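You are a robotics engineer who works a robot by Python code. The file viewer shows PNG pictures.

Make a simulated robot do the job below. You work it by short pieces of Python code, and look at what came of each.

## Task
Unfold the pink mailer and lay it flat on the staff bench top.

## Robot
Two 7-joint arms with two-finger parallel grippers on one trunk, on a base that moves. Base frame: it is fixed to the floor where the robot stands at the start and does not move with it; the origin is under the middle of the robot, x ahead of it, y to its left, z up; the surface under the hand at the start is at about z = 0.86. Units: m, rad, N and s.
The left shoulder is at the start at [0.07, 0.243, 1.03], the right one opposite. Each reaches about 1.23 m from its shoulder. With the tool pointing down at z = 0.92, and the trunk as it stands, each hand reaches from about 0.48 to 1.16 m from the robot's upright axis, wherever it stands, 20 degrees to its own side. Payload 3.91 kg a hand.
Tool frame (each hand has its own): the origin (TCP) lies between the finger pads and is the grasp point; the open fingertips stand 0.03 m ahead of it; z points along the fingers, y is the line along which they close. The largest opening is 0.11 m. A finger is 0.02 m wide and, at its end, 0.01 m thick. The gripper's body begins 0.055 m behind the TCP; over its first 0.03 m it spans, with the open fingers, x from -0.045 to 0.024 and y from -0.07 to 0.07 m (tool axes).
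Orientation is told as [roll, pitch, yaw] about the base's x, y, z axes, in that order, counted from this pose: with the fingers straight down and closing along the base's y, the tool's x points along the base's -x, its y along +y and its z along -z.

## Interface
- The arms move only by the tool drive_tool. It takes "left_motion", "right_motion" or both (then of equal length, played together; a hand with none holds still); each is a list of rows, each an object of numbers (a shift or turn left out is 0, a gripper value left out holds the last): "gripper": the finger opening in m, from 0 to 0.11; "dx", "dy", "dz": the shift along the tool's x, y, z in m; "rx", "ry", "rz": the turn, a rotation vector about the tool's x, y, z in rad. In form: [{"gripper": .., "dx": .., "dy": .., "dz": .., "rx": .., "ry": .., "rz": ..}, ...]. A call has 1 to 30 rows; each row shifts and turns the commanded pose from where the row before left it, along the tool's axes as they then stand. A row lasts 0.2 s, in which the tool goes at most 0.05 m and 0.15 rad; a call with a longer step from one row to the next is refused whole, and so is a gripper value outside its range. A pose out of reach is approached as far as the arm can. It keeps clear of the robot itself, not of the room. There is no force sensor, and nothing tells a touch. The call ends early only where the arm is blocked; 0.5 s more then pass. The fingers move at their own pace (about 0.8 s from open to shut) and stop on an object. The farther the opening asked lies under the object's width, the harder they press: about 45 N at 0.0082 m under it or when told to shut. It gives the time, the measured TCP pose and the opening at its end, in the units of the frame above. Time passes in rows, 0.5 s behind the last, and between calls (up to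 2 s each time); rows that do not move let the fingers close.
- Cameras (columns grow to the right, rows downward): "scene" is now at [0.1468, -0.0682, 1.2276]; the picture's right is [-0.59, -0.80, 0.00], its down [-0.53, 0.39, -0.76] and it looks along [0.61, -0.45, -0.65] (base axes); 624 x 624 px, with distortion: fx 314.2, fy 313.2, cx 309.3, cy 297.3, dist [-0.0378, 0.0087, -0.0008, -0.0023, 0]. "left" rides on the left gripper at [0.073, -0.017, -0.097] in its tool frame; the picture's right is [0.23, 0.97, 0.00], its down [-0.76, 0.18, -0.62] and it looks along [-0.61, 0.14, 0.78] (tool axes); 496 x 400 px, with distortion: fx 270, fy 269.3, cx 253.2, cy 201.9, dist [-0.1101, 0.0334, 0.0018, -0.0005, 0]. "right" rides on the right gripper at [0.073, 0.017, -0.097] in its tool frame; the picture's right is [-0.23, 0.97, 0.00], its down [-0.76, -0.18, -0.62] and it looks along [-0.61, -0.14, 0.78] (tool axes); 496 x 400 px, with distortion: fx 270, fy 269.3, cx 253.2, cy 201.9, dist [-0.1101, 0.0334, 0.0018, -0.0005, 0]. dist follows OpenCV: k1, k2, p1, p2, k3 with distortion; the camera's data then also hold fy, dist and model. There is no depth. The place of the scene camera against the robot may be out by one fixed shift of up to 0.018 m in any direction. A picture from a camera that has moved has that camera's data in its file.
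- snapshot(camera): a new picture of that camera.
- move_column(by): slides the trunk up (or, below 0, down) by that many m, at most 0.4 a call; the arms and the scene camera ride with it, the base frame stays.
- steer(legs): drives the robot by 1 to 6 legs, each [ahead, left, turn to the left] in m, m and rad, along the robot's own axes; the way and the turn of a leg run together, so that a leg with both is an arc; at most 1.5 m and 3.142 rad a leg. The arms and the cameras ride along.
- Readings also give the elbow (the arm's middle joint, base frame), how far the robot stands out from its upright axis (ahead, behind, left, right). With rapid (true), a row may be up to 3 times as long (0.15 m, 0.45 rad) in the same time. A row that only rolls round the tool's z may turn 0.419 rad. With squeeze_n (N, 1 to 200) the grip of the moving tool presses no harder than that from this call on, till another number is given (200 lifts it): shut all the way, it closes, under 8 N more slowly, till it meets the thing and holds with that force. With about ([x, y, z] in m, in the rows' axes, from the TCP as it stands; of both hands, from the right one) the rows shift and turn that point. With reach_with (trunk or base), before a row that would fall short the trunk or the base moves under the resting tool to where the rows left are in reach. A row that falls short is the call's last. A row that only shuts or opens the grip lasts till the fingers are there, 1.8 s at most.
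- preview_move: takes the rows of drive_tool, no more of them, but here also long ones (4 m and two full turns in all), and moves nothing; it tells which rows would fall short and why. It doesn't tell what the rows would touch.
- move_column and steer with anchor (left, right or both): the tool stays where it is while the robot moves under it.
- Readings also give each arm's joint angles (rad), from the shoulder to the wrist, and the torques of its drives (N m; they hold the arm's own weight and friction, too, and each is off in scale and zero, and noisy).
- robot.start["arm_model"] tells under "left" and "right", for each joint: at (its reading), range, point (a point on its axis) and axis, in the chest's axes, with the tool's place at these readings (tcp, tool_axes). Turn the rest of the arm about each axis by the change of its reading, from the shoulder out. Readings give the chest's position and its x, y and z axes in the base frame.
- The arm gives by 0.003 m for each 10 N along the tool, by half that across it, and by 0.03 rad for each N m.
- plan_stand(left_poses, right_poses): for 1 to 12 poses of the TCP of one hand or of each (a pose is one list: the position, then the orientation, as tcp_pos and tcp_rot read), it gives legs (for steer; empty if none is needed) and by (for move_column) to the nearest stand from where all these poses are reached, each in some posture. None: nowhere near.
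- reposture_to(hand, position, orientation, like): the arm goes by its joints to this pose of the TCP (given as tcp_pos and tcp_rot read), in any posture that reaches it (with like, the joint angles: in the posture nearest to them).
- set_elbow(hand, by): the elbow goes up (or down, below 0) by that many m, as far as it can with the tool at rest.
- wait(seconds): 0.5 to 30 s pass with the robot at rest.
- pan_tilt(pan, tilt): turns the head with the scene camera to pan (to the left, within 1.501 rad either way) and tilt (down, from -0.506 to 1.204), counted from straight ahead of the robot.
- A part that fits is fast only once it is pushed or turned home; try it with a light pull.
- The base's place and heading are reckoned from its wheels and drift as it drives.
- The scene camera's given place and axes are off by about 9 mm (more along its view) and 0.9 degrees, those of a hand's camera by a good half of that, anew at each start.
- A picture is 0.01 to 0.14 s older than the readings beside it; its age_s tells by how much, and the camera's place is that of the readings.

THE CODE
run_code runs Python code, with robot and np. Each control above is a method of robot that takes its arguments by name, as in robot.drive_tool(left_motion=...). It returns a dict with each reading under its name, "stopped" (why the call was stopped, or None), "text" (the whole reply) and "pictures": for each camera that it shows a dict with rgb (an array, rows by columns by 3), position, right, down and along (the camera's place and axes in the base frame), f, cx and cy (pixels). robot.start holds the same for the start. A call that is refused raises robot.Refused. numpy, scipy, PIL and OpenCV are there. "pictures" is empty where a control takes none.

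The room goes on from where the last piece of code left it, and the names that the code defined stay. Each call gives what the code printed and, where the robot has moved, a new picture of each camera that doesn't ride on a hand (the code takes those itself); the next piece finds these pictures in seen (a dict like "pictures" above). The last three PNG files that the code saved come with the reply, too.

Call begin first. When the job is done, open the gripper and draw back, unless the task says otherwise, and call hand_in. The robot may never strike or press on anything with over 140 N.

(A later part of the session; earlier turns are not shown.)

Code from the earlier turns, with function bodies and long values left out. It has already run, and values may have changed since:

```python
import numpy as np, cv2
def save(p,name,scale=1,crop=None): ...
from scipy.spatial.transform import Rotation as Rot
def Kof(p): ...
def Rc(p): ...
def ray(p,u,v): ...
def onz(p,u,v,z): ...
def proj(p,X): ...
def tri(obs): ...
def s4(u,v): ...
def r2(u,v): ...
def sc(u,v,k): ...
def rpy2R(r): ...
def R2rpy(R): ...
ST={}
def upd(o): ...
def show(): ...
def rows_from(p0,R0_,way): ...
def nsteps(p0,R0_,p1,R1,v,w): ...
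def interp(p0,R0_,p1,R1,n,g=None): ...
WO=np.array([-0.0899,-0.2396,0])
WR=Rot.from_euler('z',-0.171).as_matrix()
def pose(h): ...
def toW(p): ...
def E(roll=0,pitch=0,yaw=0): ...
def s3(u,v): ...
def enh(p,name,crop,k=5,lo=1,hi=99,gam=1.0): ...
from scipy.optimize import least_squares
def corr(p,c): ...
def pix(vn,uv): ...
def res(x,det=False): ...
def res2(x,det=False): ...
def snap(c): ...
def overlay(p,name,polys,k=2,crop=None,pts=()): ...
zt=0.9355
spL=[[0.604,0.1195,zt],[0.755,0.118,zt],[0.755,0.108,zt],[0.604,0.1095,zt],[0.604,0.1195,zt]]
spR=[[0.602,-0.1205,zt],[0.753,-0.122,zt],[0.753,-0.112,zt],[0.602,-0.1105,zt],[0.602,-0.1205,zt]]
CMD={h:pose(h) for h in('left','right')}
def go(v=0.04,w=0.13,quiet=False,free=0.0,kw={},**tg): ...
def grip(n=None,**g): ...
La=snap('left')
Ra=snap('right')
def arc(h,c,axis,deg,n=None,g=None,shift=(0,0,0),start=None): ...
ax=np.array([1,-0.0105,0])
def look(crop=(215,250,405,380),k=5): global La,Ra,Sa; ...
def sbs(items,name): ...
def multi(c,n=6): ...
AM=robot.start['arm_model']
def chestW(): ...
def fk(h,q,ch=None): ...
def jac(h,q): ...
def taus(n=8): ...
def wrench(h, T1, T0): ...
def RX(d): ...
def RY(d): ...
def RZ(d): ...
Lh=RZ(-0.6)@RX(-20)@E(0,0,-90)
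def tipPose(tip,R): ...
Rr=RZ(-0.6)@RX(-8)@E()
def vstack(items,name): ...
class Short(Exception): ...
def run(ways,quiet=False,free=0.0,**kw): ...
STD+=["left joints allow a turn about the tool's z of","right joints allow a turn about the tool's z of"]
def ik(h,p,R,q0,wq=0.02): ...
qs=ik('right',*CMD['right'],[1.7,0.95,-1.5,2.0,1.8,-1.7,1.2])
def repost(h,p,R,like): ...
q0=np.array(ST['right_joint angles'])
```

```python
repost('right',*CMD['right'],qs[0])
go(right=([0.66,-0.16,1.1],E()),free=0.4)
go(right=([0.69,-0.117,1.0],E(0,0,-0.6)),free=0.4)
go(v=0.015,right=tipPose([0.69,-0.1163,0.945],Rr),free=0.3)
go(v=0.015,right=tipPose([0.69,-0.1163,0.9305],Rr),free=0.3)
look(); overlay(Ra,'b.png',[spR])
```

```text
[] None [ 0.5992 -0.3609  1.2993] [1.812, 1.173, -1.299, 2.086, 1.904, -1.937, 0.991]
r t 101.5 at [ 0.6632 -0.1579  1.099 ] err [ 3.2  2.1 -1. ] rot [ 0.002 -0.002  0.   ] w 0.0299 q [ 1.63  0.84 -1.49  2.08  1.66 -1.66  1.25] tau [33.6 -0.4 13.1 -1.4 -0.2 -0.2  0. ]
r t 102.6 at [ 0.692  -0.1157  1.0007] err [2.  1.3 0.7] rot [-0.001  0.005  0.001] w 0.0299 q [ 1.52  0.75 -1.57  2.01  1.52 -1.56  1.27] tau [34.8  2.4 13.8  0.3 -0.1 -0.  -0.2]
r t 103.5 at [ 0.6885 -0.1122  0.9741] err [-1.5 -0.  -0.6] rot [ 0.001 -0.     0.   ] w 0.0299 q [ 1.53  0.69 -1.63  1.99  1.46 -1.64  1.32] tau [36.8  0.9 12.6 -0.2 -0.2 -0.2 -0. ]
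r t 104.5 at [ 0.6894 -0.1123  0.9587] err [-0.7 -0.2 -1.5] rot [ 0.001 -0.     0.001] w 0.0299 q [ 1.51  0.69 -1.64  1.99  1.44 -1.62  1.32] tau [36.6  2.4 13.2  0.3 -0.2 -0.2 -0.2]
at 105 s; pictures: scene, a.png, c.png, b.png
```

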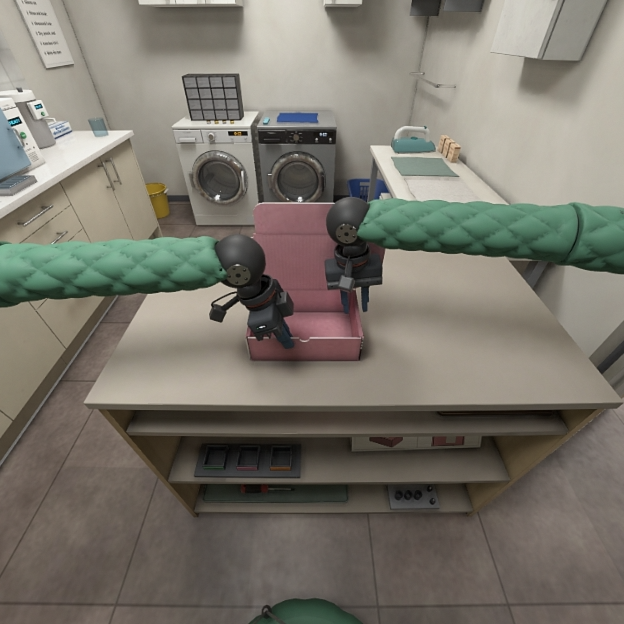

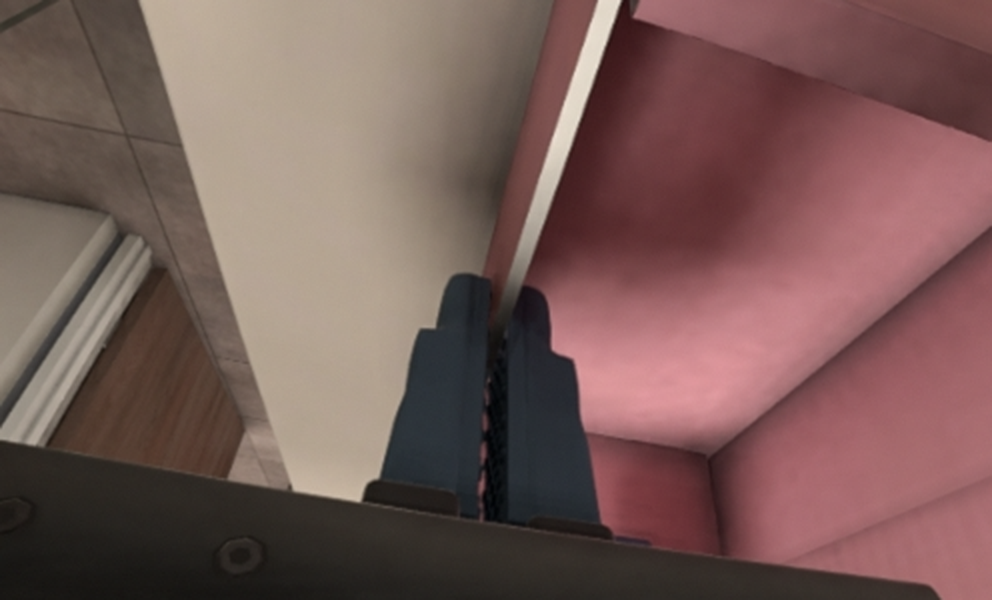

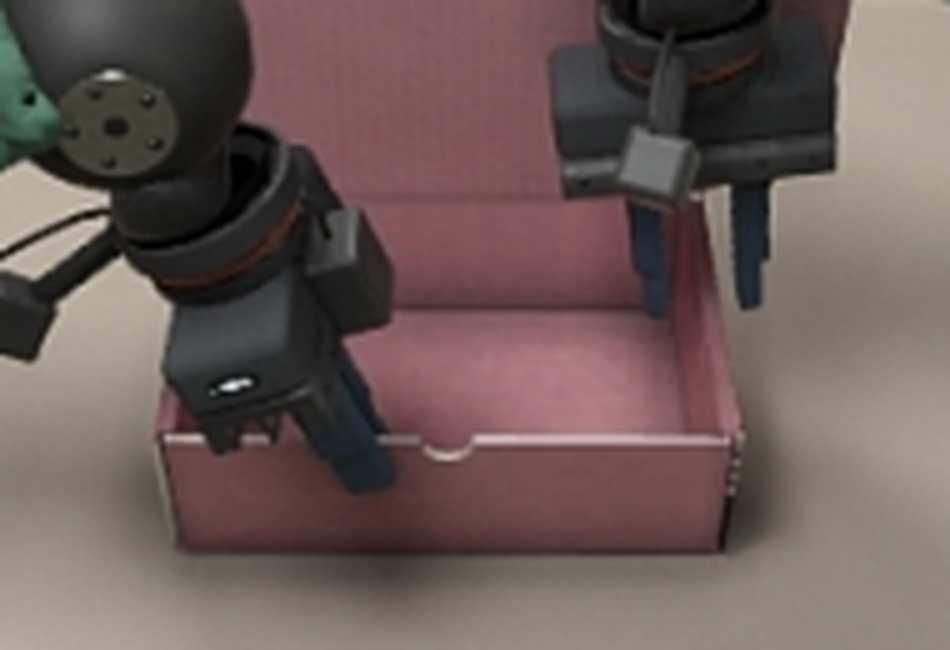

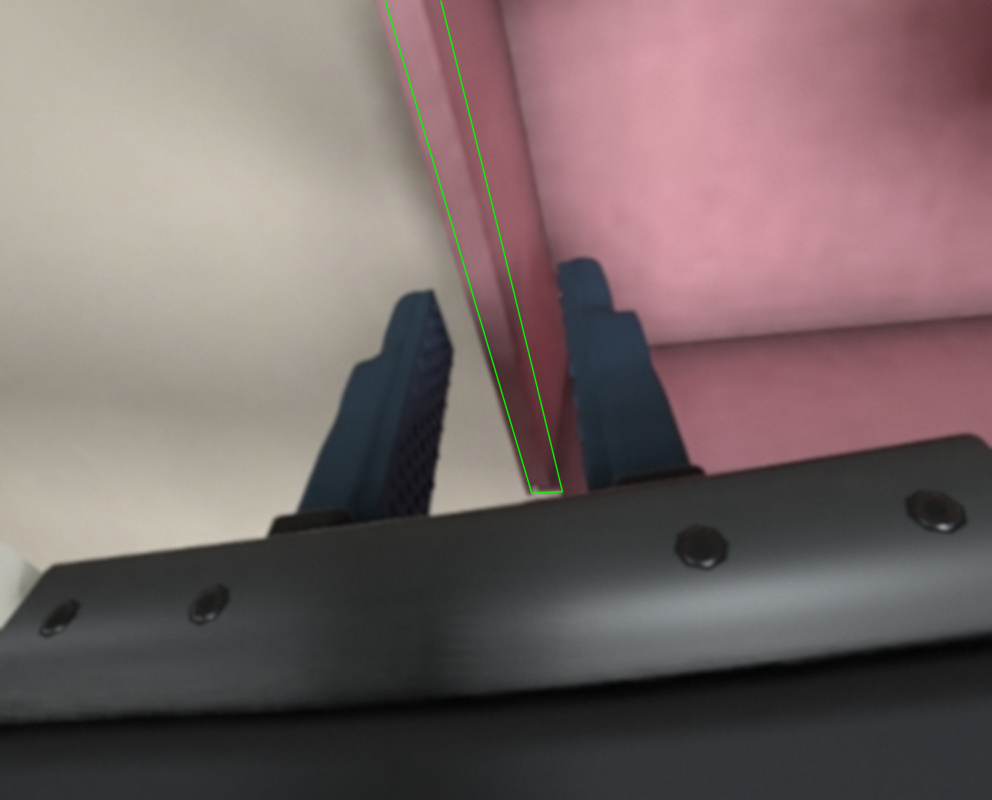

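```python
grip(None,left=0.03)
go(left=([0.601,-0.015,0.945],Lh),free=0.3)
grip(20,left=0.0)
go(right=tipPose([0.69,-0.1178,0.9305],Rr))
seq=[multi('left',3)]
grip(200,right=0.0)
seq.append(multi('left',3))
for k in range(3):
    run({'right':arc('right',[0.69,-0.121,0.934],ax,11,n=4)})
    seq.append(multi('left',3))
look()
sbs([(p,(300,170,410,300),3) for p in seq],'a.png')
```

```text
l t 105.1 at [0.6012 0.0393 0.9442] err [-0.  -0.6 -1.3] rot [-0.001  0.002 -0.001] w 0.0294 q [ 1.4   0.76 -1.59  2.18  1.44 -1.18 -0.18] tau [36.   5.4 19.5  2.6  0.  -0.1  0.4]
l t 106.1 at [ 0.6002 -0.0144  0.947 ] err [-0.8  0.6  2. ] rot [-0.002  0.003 -0.002] w 0.0294 q [ 1.4   0.65 -1.6   2.14  1.41 -1.19 -0.1 ] tau [38.2  3.8 17.9  3.1  0.2  0.2  0.2]
l t 108.2 at [ 0.6002 -0.0144  0.9472] err [-0.6  0.4  1.6] rot [-0.001  0.    -0.001] w 0.0025 q [ 1.4   0.66 -1.6   2.14  1.41 -1.19 -0.1 ] tau [37.7  2.  16.7  2.3 -0.4  0.3  0.3]
r t 108.8 at [ 0.6896 -0.1147  0.96  ] err [-0.5 -1.1 -0.2] rot [ 0.003 -0.     0.001] w 0.0299 q [ 1.5   0.7  -1.64  1.99  1.44 -1.62  1.31] tau [36.7  2.8 13.   0.8 -0.1 -0.3 -0.2]
r t 109.6 at [ 0.6879 -0.1151  0.9607] err [-2.1 -1.5  0.5] rot [0.008 0.002 0.002] w 0.009 q [ 1.5   0.7  -1.64  1.99  1.44 -1.62  1.31] tau [36.7  4.3 13.   0.2 -0.4 -0.6 -0.1]
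r t 110.7 at [ 0.6896 -0.1186  0.9602] err [-0.4  0.2 -0.9] rot [-0.008  0.003  0.002] w 0.0084 q [ 1.45  0.77 -1.57  2.01  1.46 -1.48  1.26] tau [36.   3.1 13.9  1.4  0.1  0.2  0. ]
r t 112.0 at [ 0.6877 -0.1259  0.961 ] err [-2.3 -1.9 -0.1] rot [-0.009  0.002 -0.004] w 0.0089 q [ 1.39  0.84 -1.51  2.02  1.51 -1.34  1.19] tau [35.1  6.  13.9  1.4  0.   0.3 -0. ]
r t 113.9 at [ 0.6891 -0.1307  0.9599] err [-0.8 -1.7 -0.1] rot [-0.008  0.001 -0.001] w 0.0093 q [ 1.34  0.9  -1.46  2.03  1.6  -1.18  1.09] tau [31.9  5.2 13.   3.1  0.2  0.6  0.1]
at 114 s; pictures: scene, b.png, c.png, a.png
```

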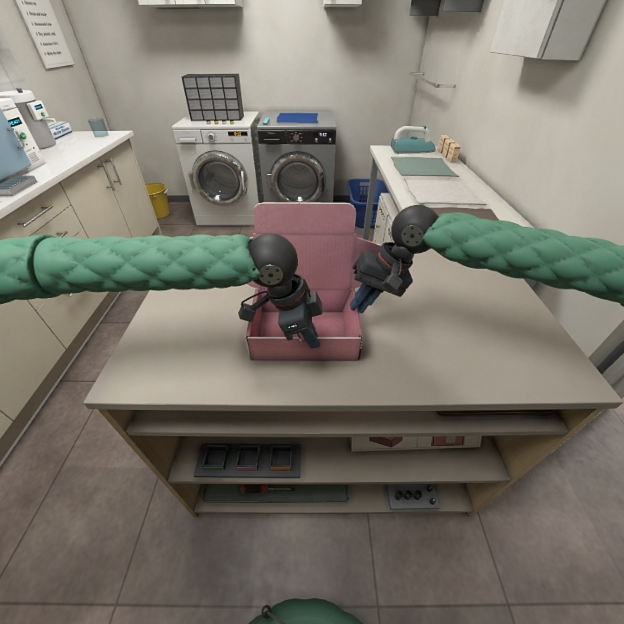

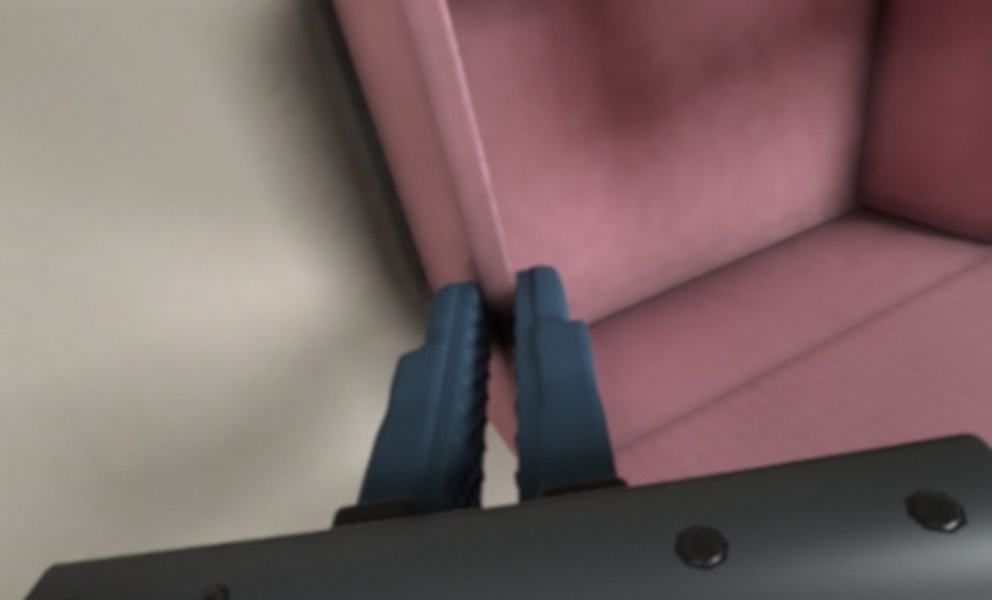

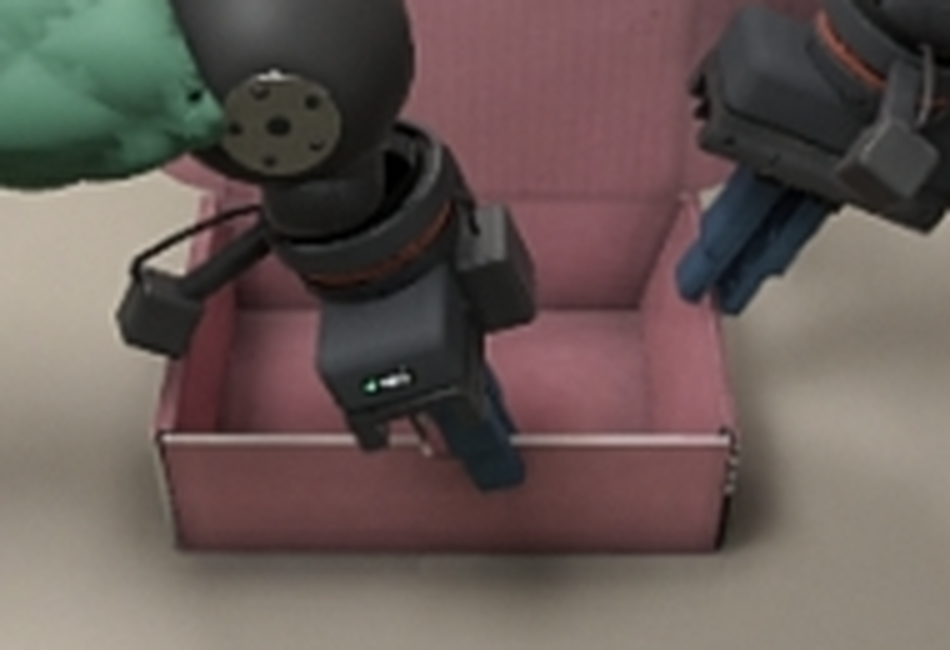

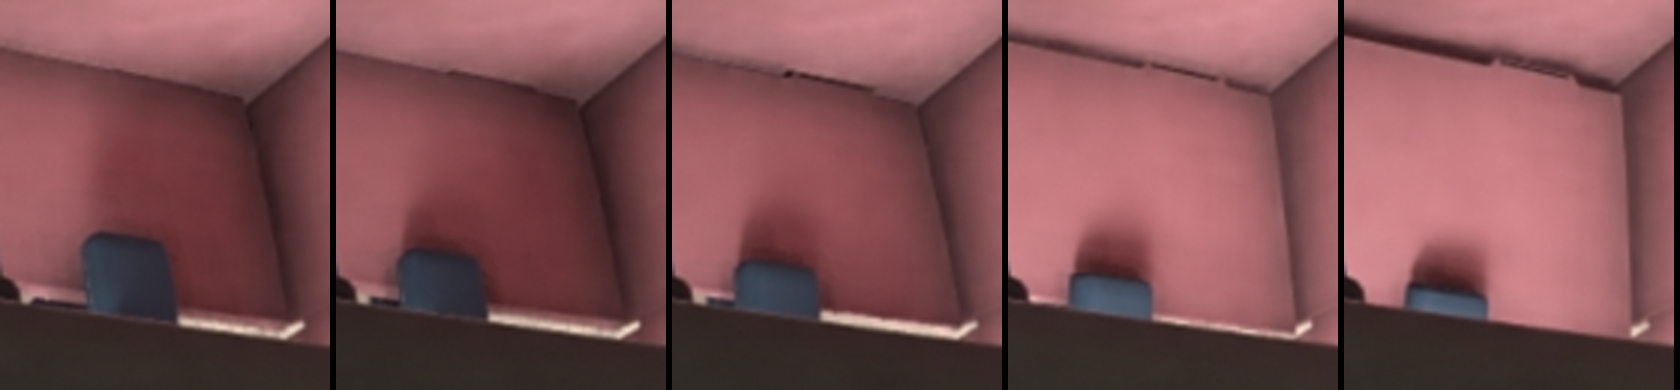

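```python
seq=[]
for k in range(3):
    run({'right':arc('right',[0.69,-0.121,0.934],ax,10,n=4)})
    seq.append(multi('left',2))
look()
sbs([(p,(290,150,430,300),3) for p in seq],'a.png')
```

```text
r t 115.0 at [ 0.6894 -0.1364  0.9608] err [-0.5 -2.9  2.6] rot [-0.008 -0.003  0.003] w 0.0071 q [ 1.26  0.95 -1.4   2.02  1.69 -1.05  0.98] tau [30.6  6.3 12.6  3.2  0.2  0.5  0.1]
r t 116.2 at [ 0.6888 -0.1405  0.9603] err [-1.  -3.1  4.6] rot [ 0.001 -0.002  0.004] w 0.0053 q [ 1.18  0.99 -1.35  2.01  1.82 -0.92  0.83] tau [25.6 11.4  8.1  1.6 -0.6 -0.4 -0.1]
r t 117.4 at [ 0.6887 -0.1445  0.9567] err [-1.  -3.5  4.2] rot [0.003 0.003 0.005] w 0.0046 q [ 1.08  1.01 -1.27  1.98  1.99 -0.83  0.66] tau [25.6 14.4  9.5  3.6 -0.2  0.4 -0. ]
at 117 s; pictures: scene, b.png, c.png, a.png
```

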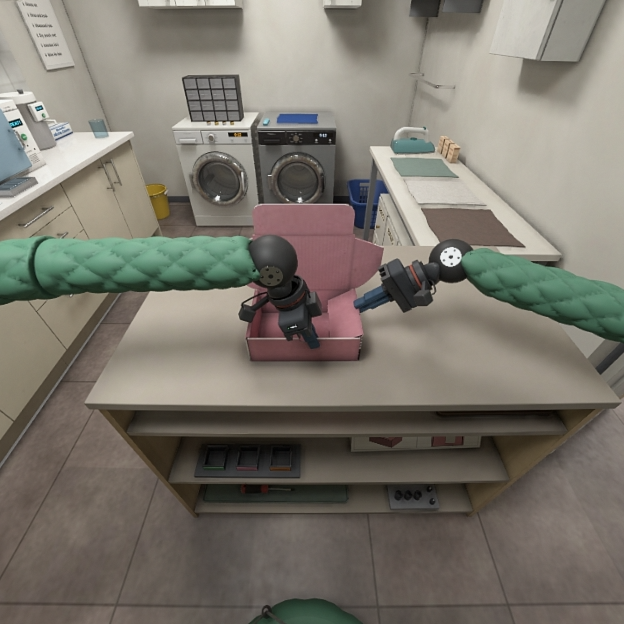

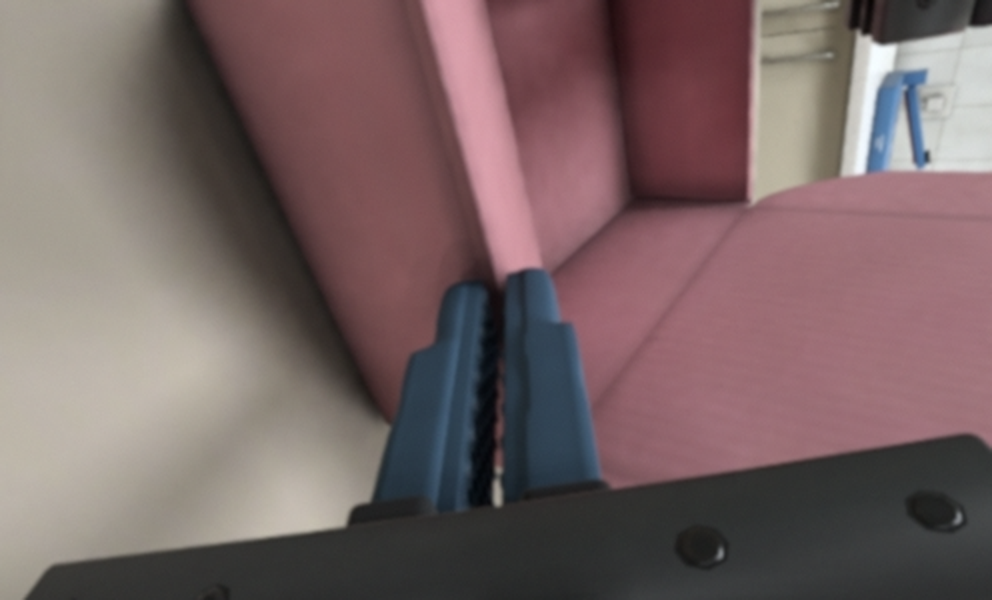

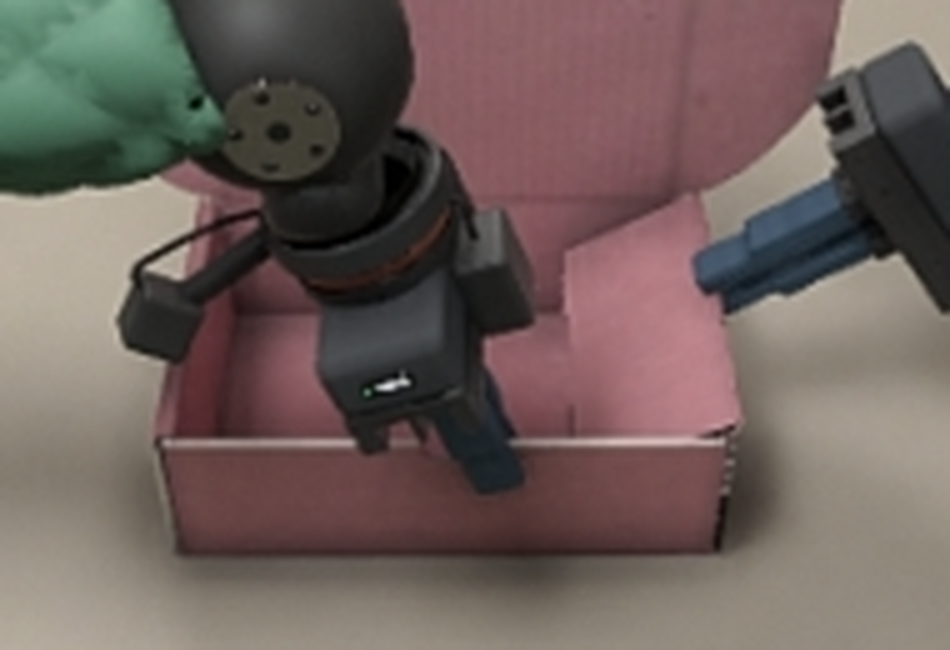

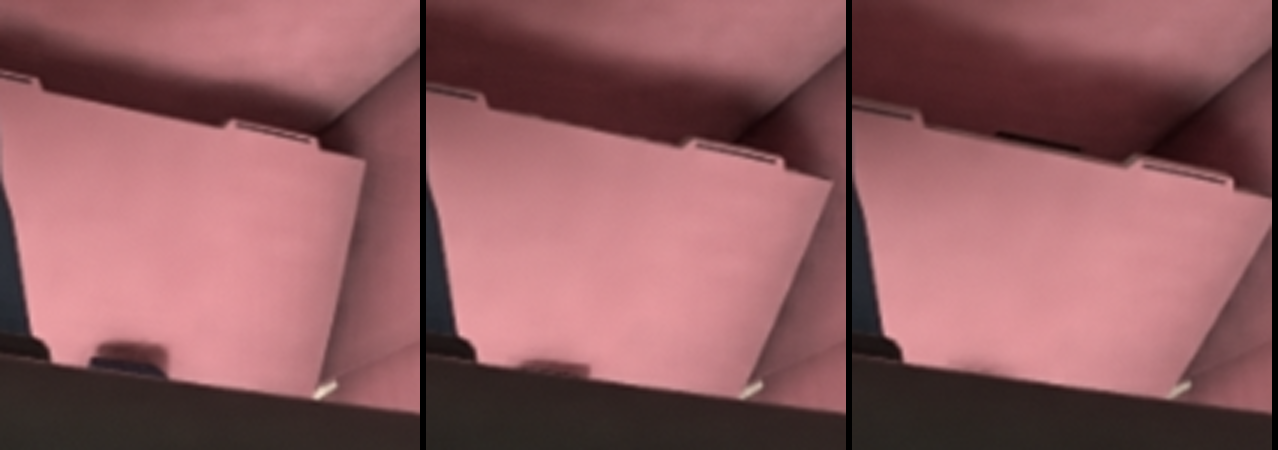

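```python
p,R=CMD['right']
run({'right':[(p-R[:,2]*0.004,R,0.03),(p-R[:,2]*0.012,R,0.03),(p-R[:,2]*0.03,R,0.03)]})
upd(robot.wait(seconds=1))
look()
save(La,'a.png',2)
```

```text
r t 118.5 at [ 0.6874 -0.1673  0.97  ] err [-2.1 -1.7  0.3] rot [ 0.004  0.004 -0.003] w 0.0297 q [ 1.09  1.05 -1.27  2.    2.03 -0.84  0.64] tau [28.6 17.3 13.2  3.2  0.3  0.2 -0. ]
at 120 s; pictures: scene, b.png, c.png, a.png
```

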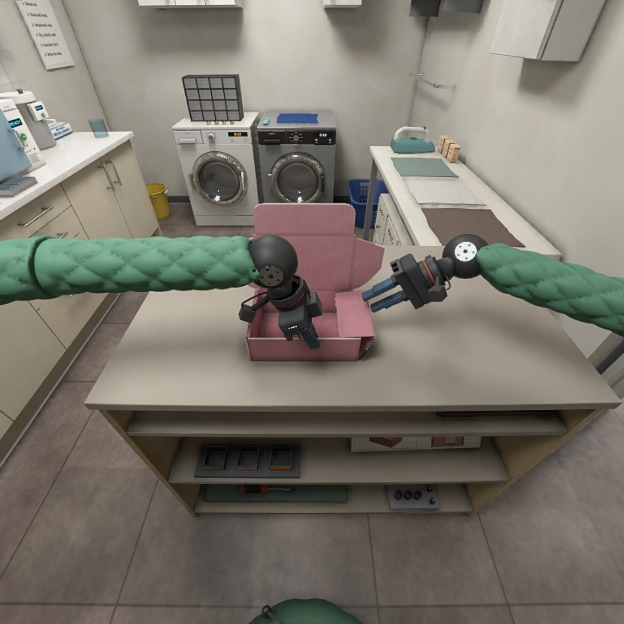

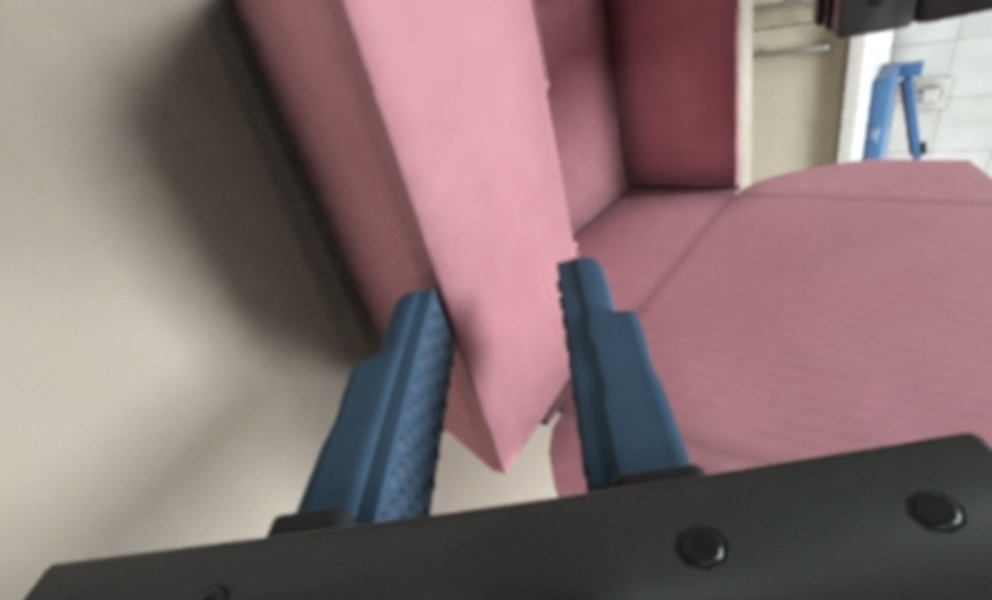

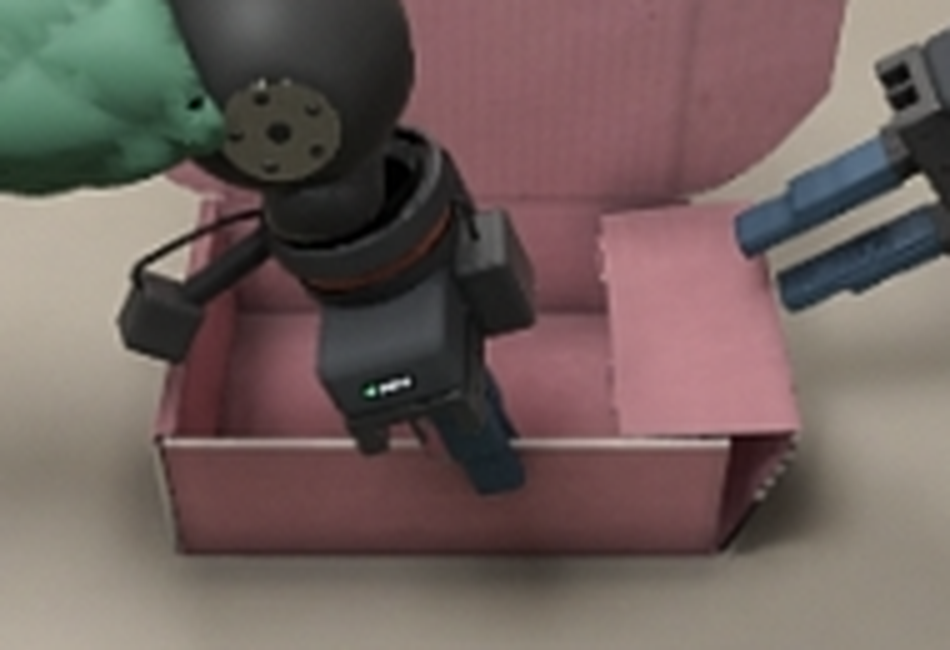

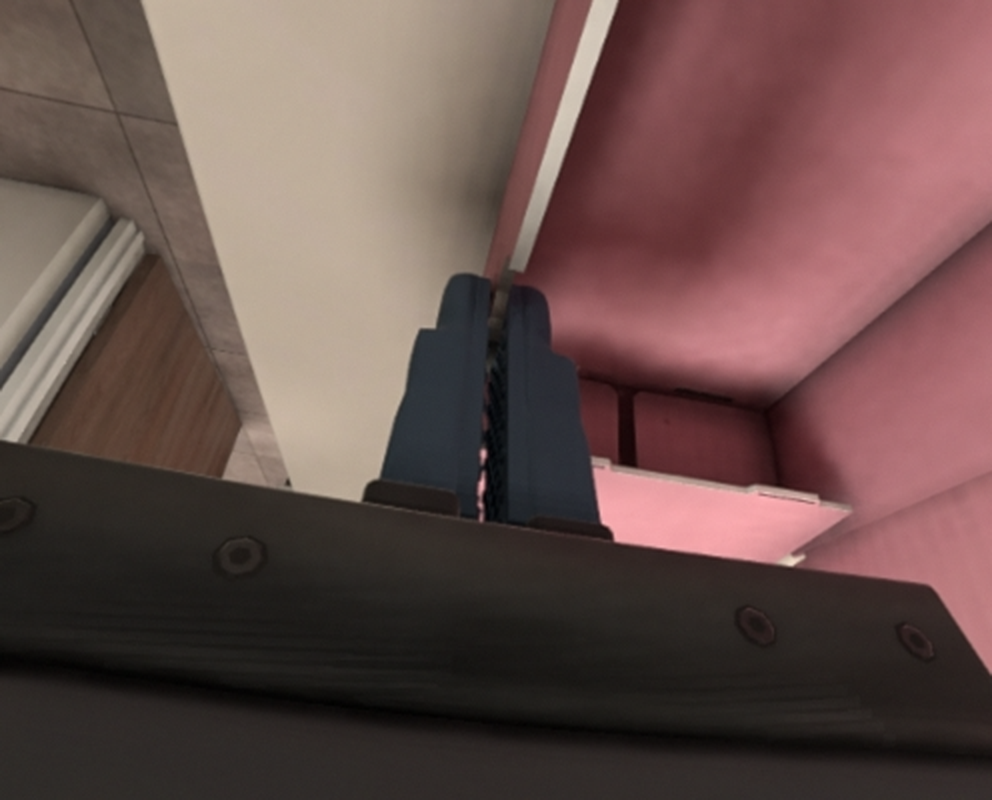

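```python
grip(None,left=0.03)
go(left=([0.601,0.0,1.02],None),right=([0.66,-0.2,1.06],E(20,0,0)),free=0.3)
Rh=RZ(-0.6)@RX(20)@E(0,0,90)
Rl=RZ(-0.6)@RX(8)@E()
go(left=([0.69,0.113,1.02],E(0,0,-0.6)),right=([0.60,-0.12,1.06],Rh),free=0.3)
go(left=tipPose([0.69,0.114,0.95],Rl),right=([0.601,0.0,1.02],Rh),free=0.3)
go(v=0.02,left=tipPose([0.69,0.114,0.9305],Rl),right=([0.6015,0.015,0.945],Rh),free=0.3)
look(); overlay(La,'a.png',[spL]);overlay(Ra,'b.png',[[[0.6005,-0.12,zt],[0.603,0.118,zt]]])
```

```text
l t 120.8 at [ 0.5999 -0.0141  0.9458] err [-0.9  0.7  0.2] rot [-0.  0.  0.] w 0.0299 q [ 1.4   0.66 -1.6   2.15  1.41 -1.19 -0.1 ] tau [38.9  3.9 15.7  3.8 -0.2  0.2  0. ]
l t 123.0 at [ 0.6018 -0.0017  1.0202] err [ 0.8 -1.7  0.2] rot [-0.  0.  0.] w 0.0299 q [ 1.48  0.69 -1.53  2.17  1.53 -1.25 -0.11] tau [38.4  3.4 19.4 -0.3 -0.3  0.1  0.5]
r t 123.0 at [ 0.6577 -0.2009  1.0593] err [-2.3 -0.9 -0.7] rot [-0.001 -0.003 -0.002] w 0.0297 q [ 1.42  1.03 -1.37  2.12  1.7  -1.36  1.08] tau [29.5  7.  13.4 -0.2  0.1  0.2 -0.2]
l t 126.7 at [0.6889 0.1124 1.0195] err [-1.1 -0.6 -0.5] rot [ 0.003 -0.     0.001] w 0.0299 q [ 1.55  0.74 -1.58  2.01  1.54 -1.56  1.26] tau [38.3  1.8 19.   1.2 -0.2 -0.1  0.2]
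r t 126.7 at [ 0.5991 -0.1206  1.0588] err [-0.9 -0.6 -1.2] rot [-0.002  0.005  0.002] w 0.0297 q [ 1.41  0.93 -1.36  2.24  1.63 -1.36 -0.26] tau [30.   6.2 12.6 -0.1 -0.1  0.1 -0. ]
l t 128.6 at [0.6908 0.1093 0.9784] err [ 0.8 -0.5 -1.3] rot [ 0.004 -0.     0.   ] w 0.0299 q [ 1.56  0.67 -1.67  1.98  1.47 -1.61  1.3 ] tau [42.1  2.5 20.2  0.6  0.1 -0.6  0.5]
r t 128.6 at [ 0.5975 -0.      1.0183] err [-3.5 -0.  -1.7] rot [-0.002  0.005  0.002] w 0.0297 q [ 1.37  0.69 -1.41  2.19  1.48 -1.34 -0.08] tau [35.   4.7 12.2  2.2 -0.2  0.1 -0. ]
l t 130.2 at [0.6887 0.1092 0.9596] err [-1.3 -0.6 -0.6] rot [ 0.004 -0.     0.   ] w 0.0299 q [ 1.53  0.67 -1.68  1.98  1.44 -1.59  1.31] tau [42.5  1.3 20.1  0.7  0.2 -0.9  0.6]
r t 130.2 at [0.6005 0.0152 0.9441] err [-1.   0.2 -0.9] rot [-0.001 -0.005  0.002] w 0.0297 q [ 1.28  0.66 -1.48  2.15  1.35 -1.28 -0.09] tau [34.6  4.7 12.8  2.6 -0.   0.1 -0.1]
at 130 s; pictures: scene, c.png, a.png, b.png
```

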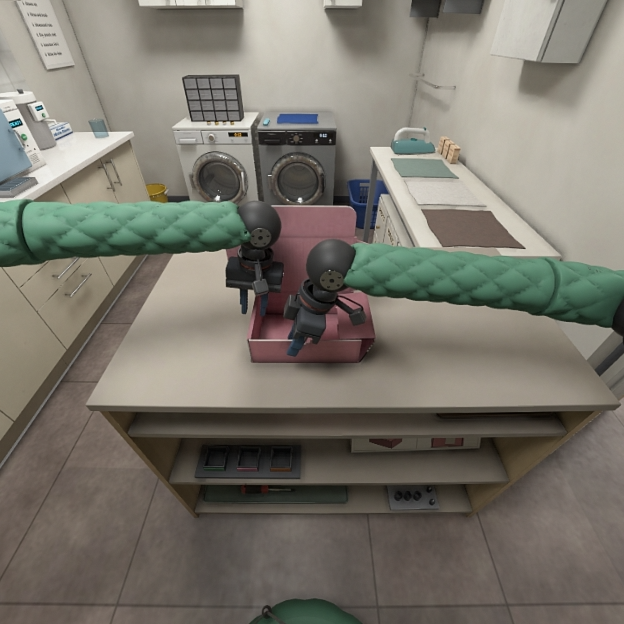

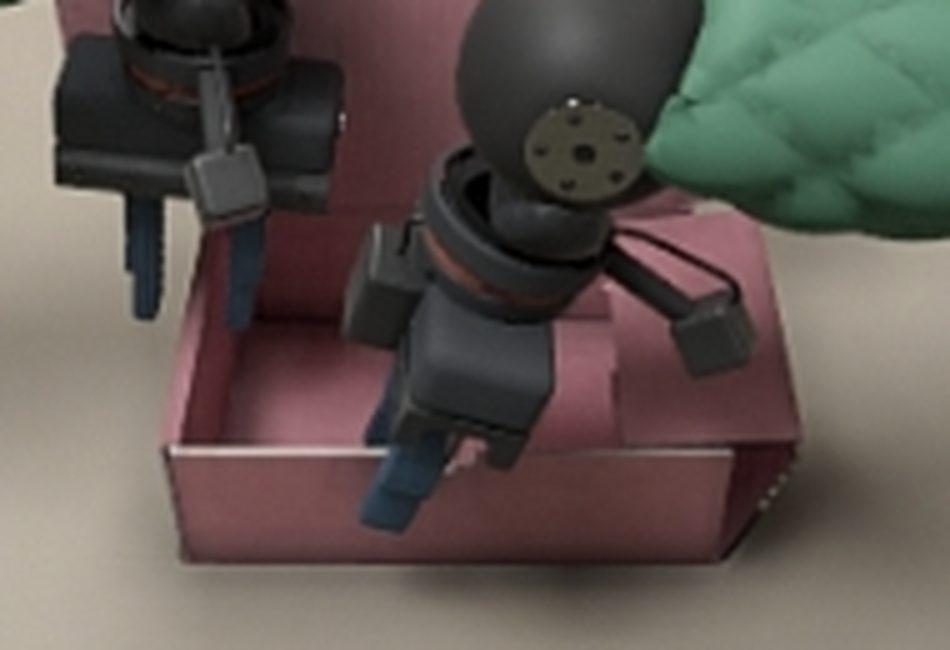

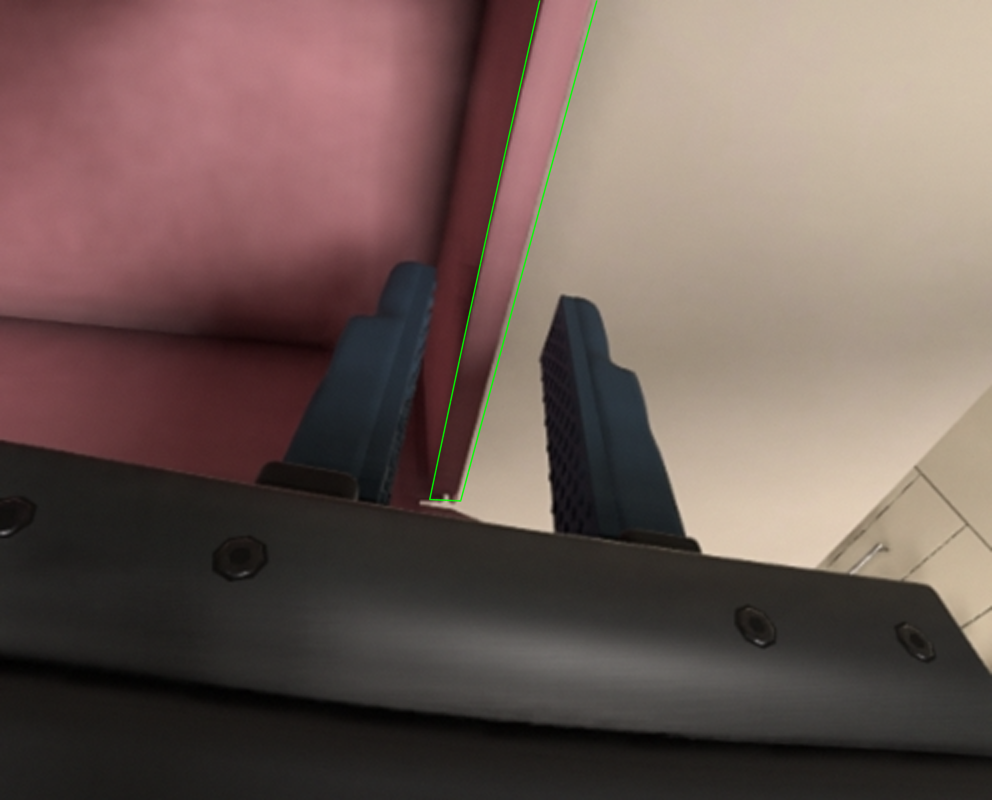

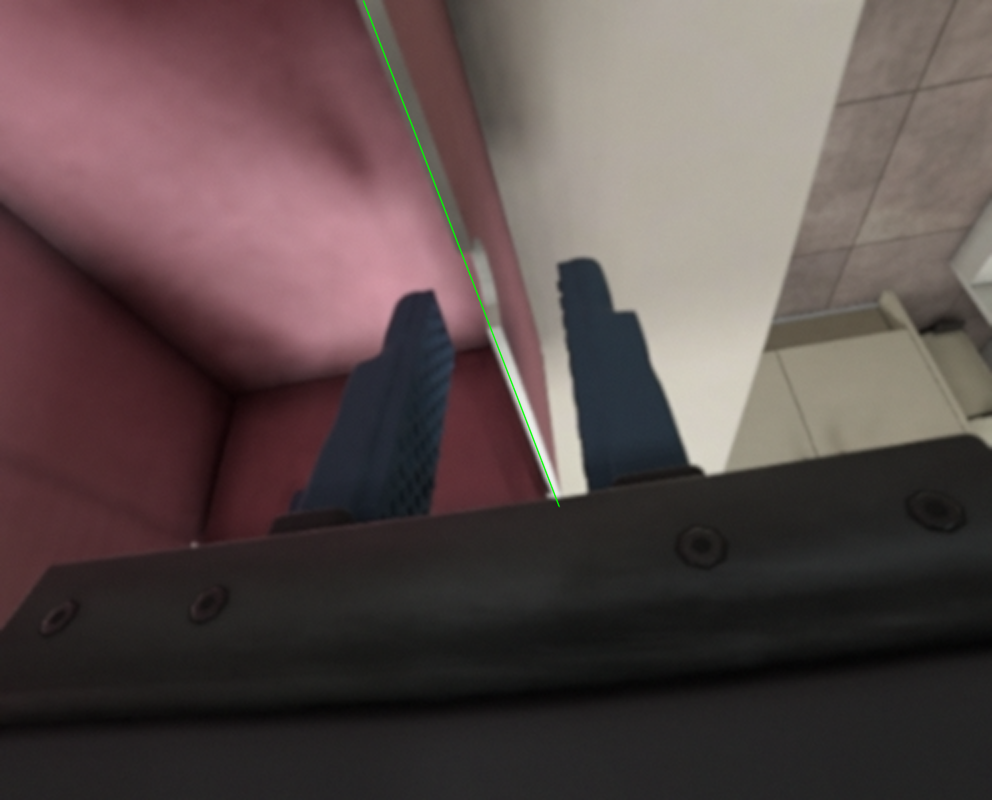

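```python
go(right=([0.6005,0.015,0.945],Rh),left=tipPose([0.69,0.1135,0.9305],Rl))
grip(20,right=0.0)
grip(200,left=0.0)
seq=[multi('right',2)]
for k in range(3):
    run({'left':arc('left',[0.69,0.1168,0.934],ax,-11,n=4)})
    seq.append(multi('right',2))
look()
sbs([(p,(90,150,220,290),3) for p in seq],'b.png')
```

```text
r t 131.0 at [0.6004 0.015  0.9448] err [-0.1 -0.  -0.2] rot [-0.001 -0.005  0.002] w 0.0297 q [ 1.28  0.66 -1.48  2.15  1.35 -1.28 -0.09] tau [33.7  5.4 12.7  3.6 -0.   0.2 -0.2]
l t 131.0 at [0.6902 0.1096 0.9598] err [ 0.3  0.2 -0.4] rot [ 0.004 -0.     0.   ] w 0.0299 q [ 1.53  0.67 -1.68  1.98  1.44 -1.59  1.3 ] tau [40.7  2.9 18.   1.7  0.1  0.   0.2]
r t 133.0 at [0.6014 0.0146 0.945 ] err [ 0.9 -0.4 -0. ] rot [-0.001 -0.002 -0.   ] w 0.0026 q [ 1.28  0.66 -1.48  2.15  1.36 -1.28 -0.09] tau [33.   5.1 11.9  3.2 -0.   0.3 -0. ]
l t 133.8 at [0.6912 0.1108 0.961 ] err [1.3 1.5 0.8] rot [-0.007  0.     0.   ] w 0.0088 q [ 1.53  0.67 -1.68  1.98  1.44 -1.59  1.3 ] tau [40.1  3.8 20.6 -0.5 -0.5 -0.8  0.4]
l t 135.0 at [0.6899 0.1162 0.9612] err [-0.1  1.7  0. ] rot [-0.001  0.002  0.005] w 0.0082 q [ 1.48  0.75 -1.61  2.    1.48 -1.45  1.24] tau [39.2  7.7 20.9 -1.  -0.4 -0.8  0.4]
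l t 136.1 at [0.6905 0.1202 0.9607] err [ 0.5  0.5 -0.4] rot [ 0.007 -0.     0.007] w 0.0088 q [ 1.42  0.82 -1.55  2.01  1.52 -1.31  1.17] tau [36.   7.6 18.1  0.  -0.3 -0.3  0.1]
l t 137.2 at [0.6912 0.1253 0.9603] err [1.  0.5 0.2] rot [ 0.005 -0.001  0.005] w 0.0098 q [ 1.35  0.88 -1.48  2.01  1.6  -1.16  1.07] tau [36.2  8.1 18.5  0.3 -0.3 -0.4  0.3]
at 137 s; pictures: scene, a.png, c.png, b.png
```

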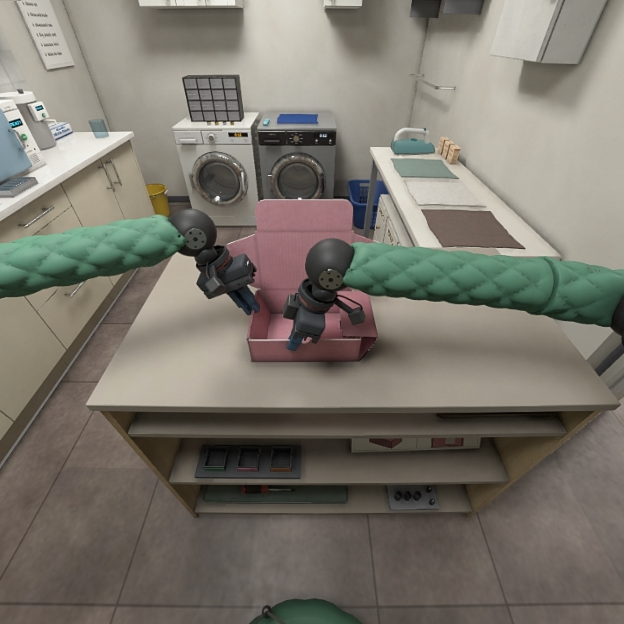

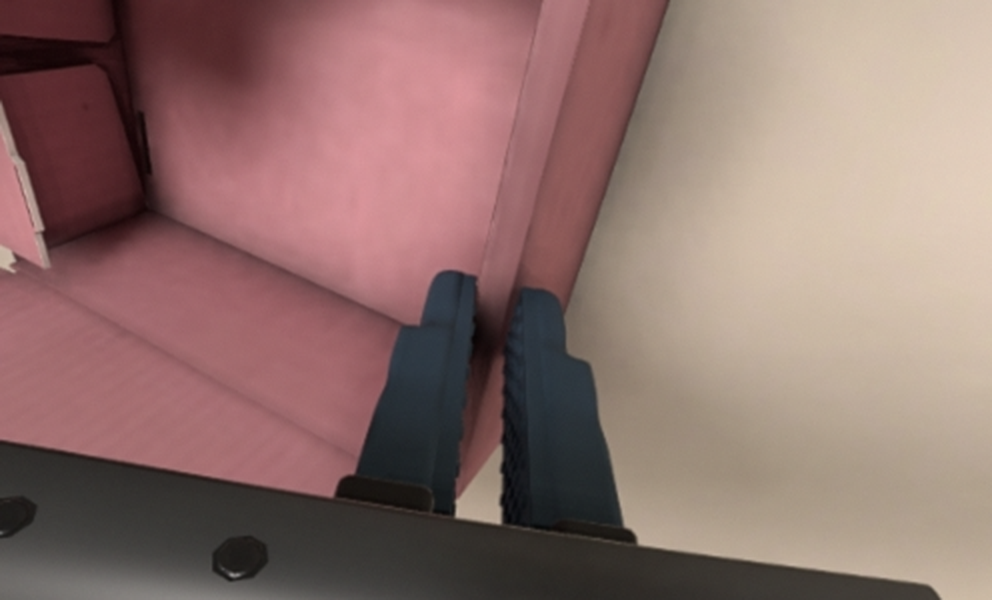

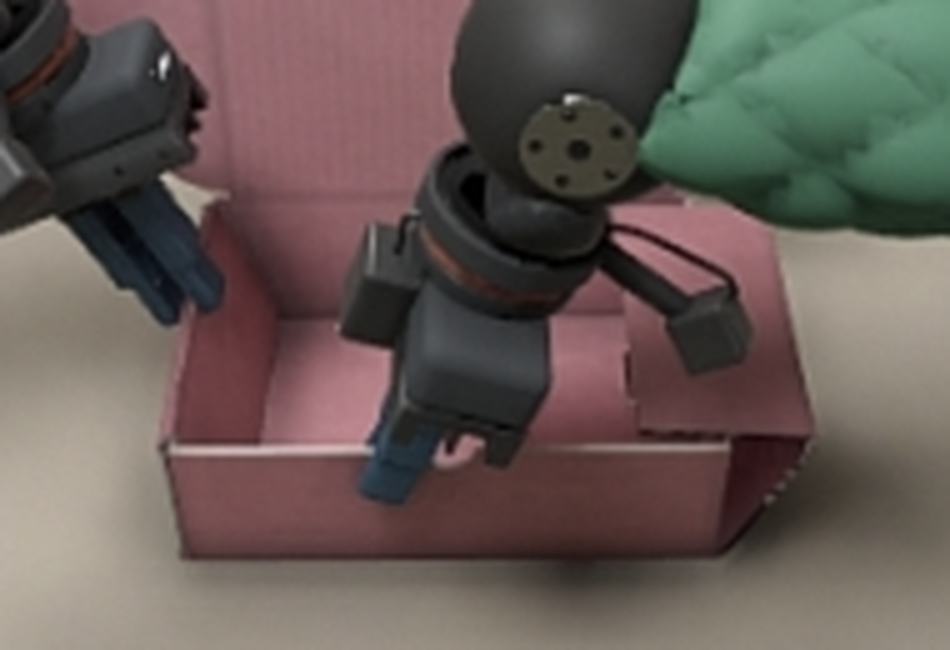

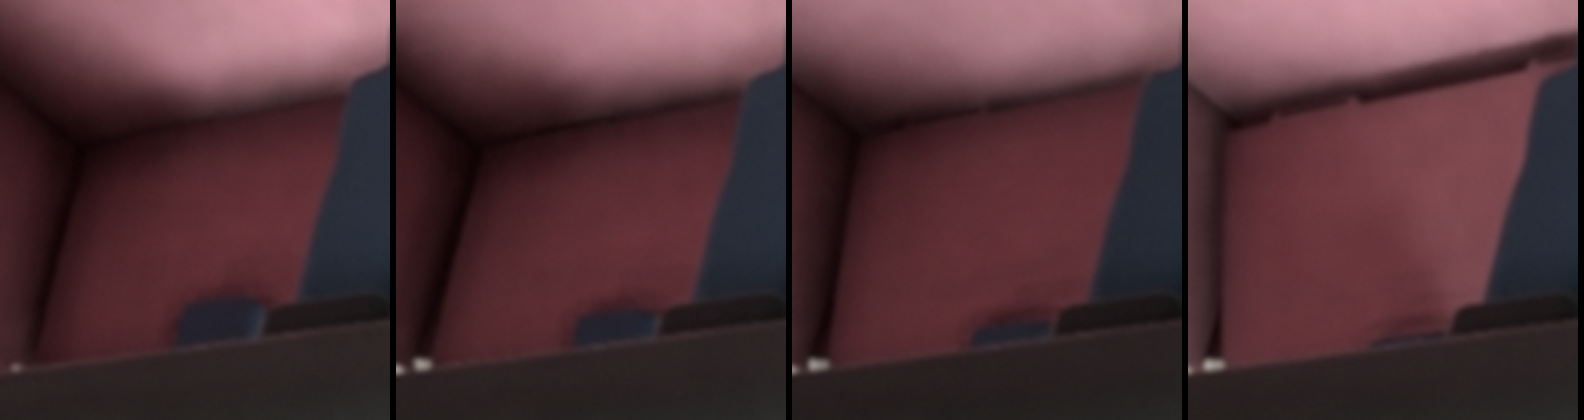

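```python
run({'left':arc('left',[0.69,0.1168,0.934],ax,-20,n=8,shift=(0,0.002,0.002))})
p,R=CMD['left']
run({'left':[(p-R[:,2]*0.004,R,0.03),(p-R[:,2]*0.012,R,0.03),(p-R[:,2]*0.03,R,0.03),(p-R[:,2]*0.06,R,0.03)]})
grip(None,right=0.05)
go(v=0.025,right=([0.595,0.0,1.03],None),left=([0.66,0.24,1.05],None))
go(right=([0.56,-0.25,1.12],E(0,0,45),0.11),left=([0.56,0.25,1.12],E(0,0,-45),0.11),free=0.3)
look((195,180,425,390),4); save(La,'a.png',2);save(Ra,'b.png',2)
```

```text
l t 139.1 at [0.6913 0.1367 0.9591] err [1.1 1.5 1.4] rot [-0.001 -0.001  0.003] w 0.005 q [ 1.19  0.97 -1.37  2.    1.83 -0.91  0.81] tau [31.4 10.3 15.5  3.2 -0.1 -0.9  0.2]
l t 141.1 at [0.6893 0.1772 0.9998] err [-1.4 -0.5 -0.4] rot [-0.003 -0.001 -0.001] w 0.0299 q [ 1.24  1.04 -1.35  2.01  1.92 -0.97  0.76] tau [33.2  7.4 19.8  1.6  0.5  0.5  0.8]
r t 142.5 at [0.5992 0.015  0.9449] err [-1.3 -0.  -0.1] rot [-0.001 -0.004  0.003] w 0.05 q [ 1.29  0.66 -1.48  2.15  1.36 -1.27 -0.09] tau [34.2  4.6 12.6  3.1 -0.1  0.2 -0.2]
r t 143.9 at [0.5981 0.001  1.0287] err [ 3.1  1.  -1.3] rot [-0.001 -0.003  0.004] w 0.05 q [ 1.38  0.69 -1.4   2.19  1.49 -1.34 -0.08] tau [34.5  3.5 12.   1.5 -0.2  0.1  0. ]
l t 143.9 at [0.6599 0.2397 1.0498] err [-0.1 -0.3 -0.2] rot [-0.003  0.001 -0.001] w 0.0299 q [ 1.24  1.18 -1.28  2.06  2.02 -1.04  0.7 ] tau [29.4 10.9 18.9  1.1  0.7  0.2  0.6]
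r t 146.8 at [ 0.5598 -0.2505  1.1205] err [-0.2 -0.5  0.5] rot [0.004 0.001 0.003] w 0.1096 q [ 1.54  1.09 -1.35  2.32  1.69 -1.72  0.45] tau [25.8  1.3 11.4 -3.  -0.1 -0.1 -0.1]
l t 146.8 at [0.5611 0.2493 1.1196] err [ 1.1 -0.7 -0.4] rot [-0.001  0.006  0.002] w 0.11 q [ 1.52  1.08 -1.33  2.31  1.69 -1.73  0.46] tau [29.1  2.1 18.3 -2.1 -0.3 -0.2  0.2]
at 147 s; pictures: scene, c.png, a.png, b.png
```

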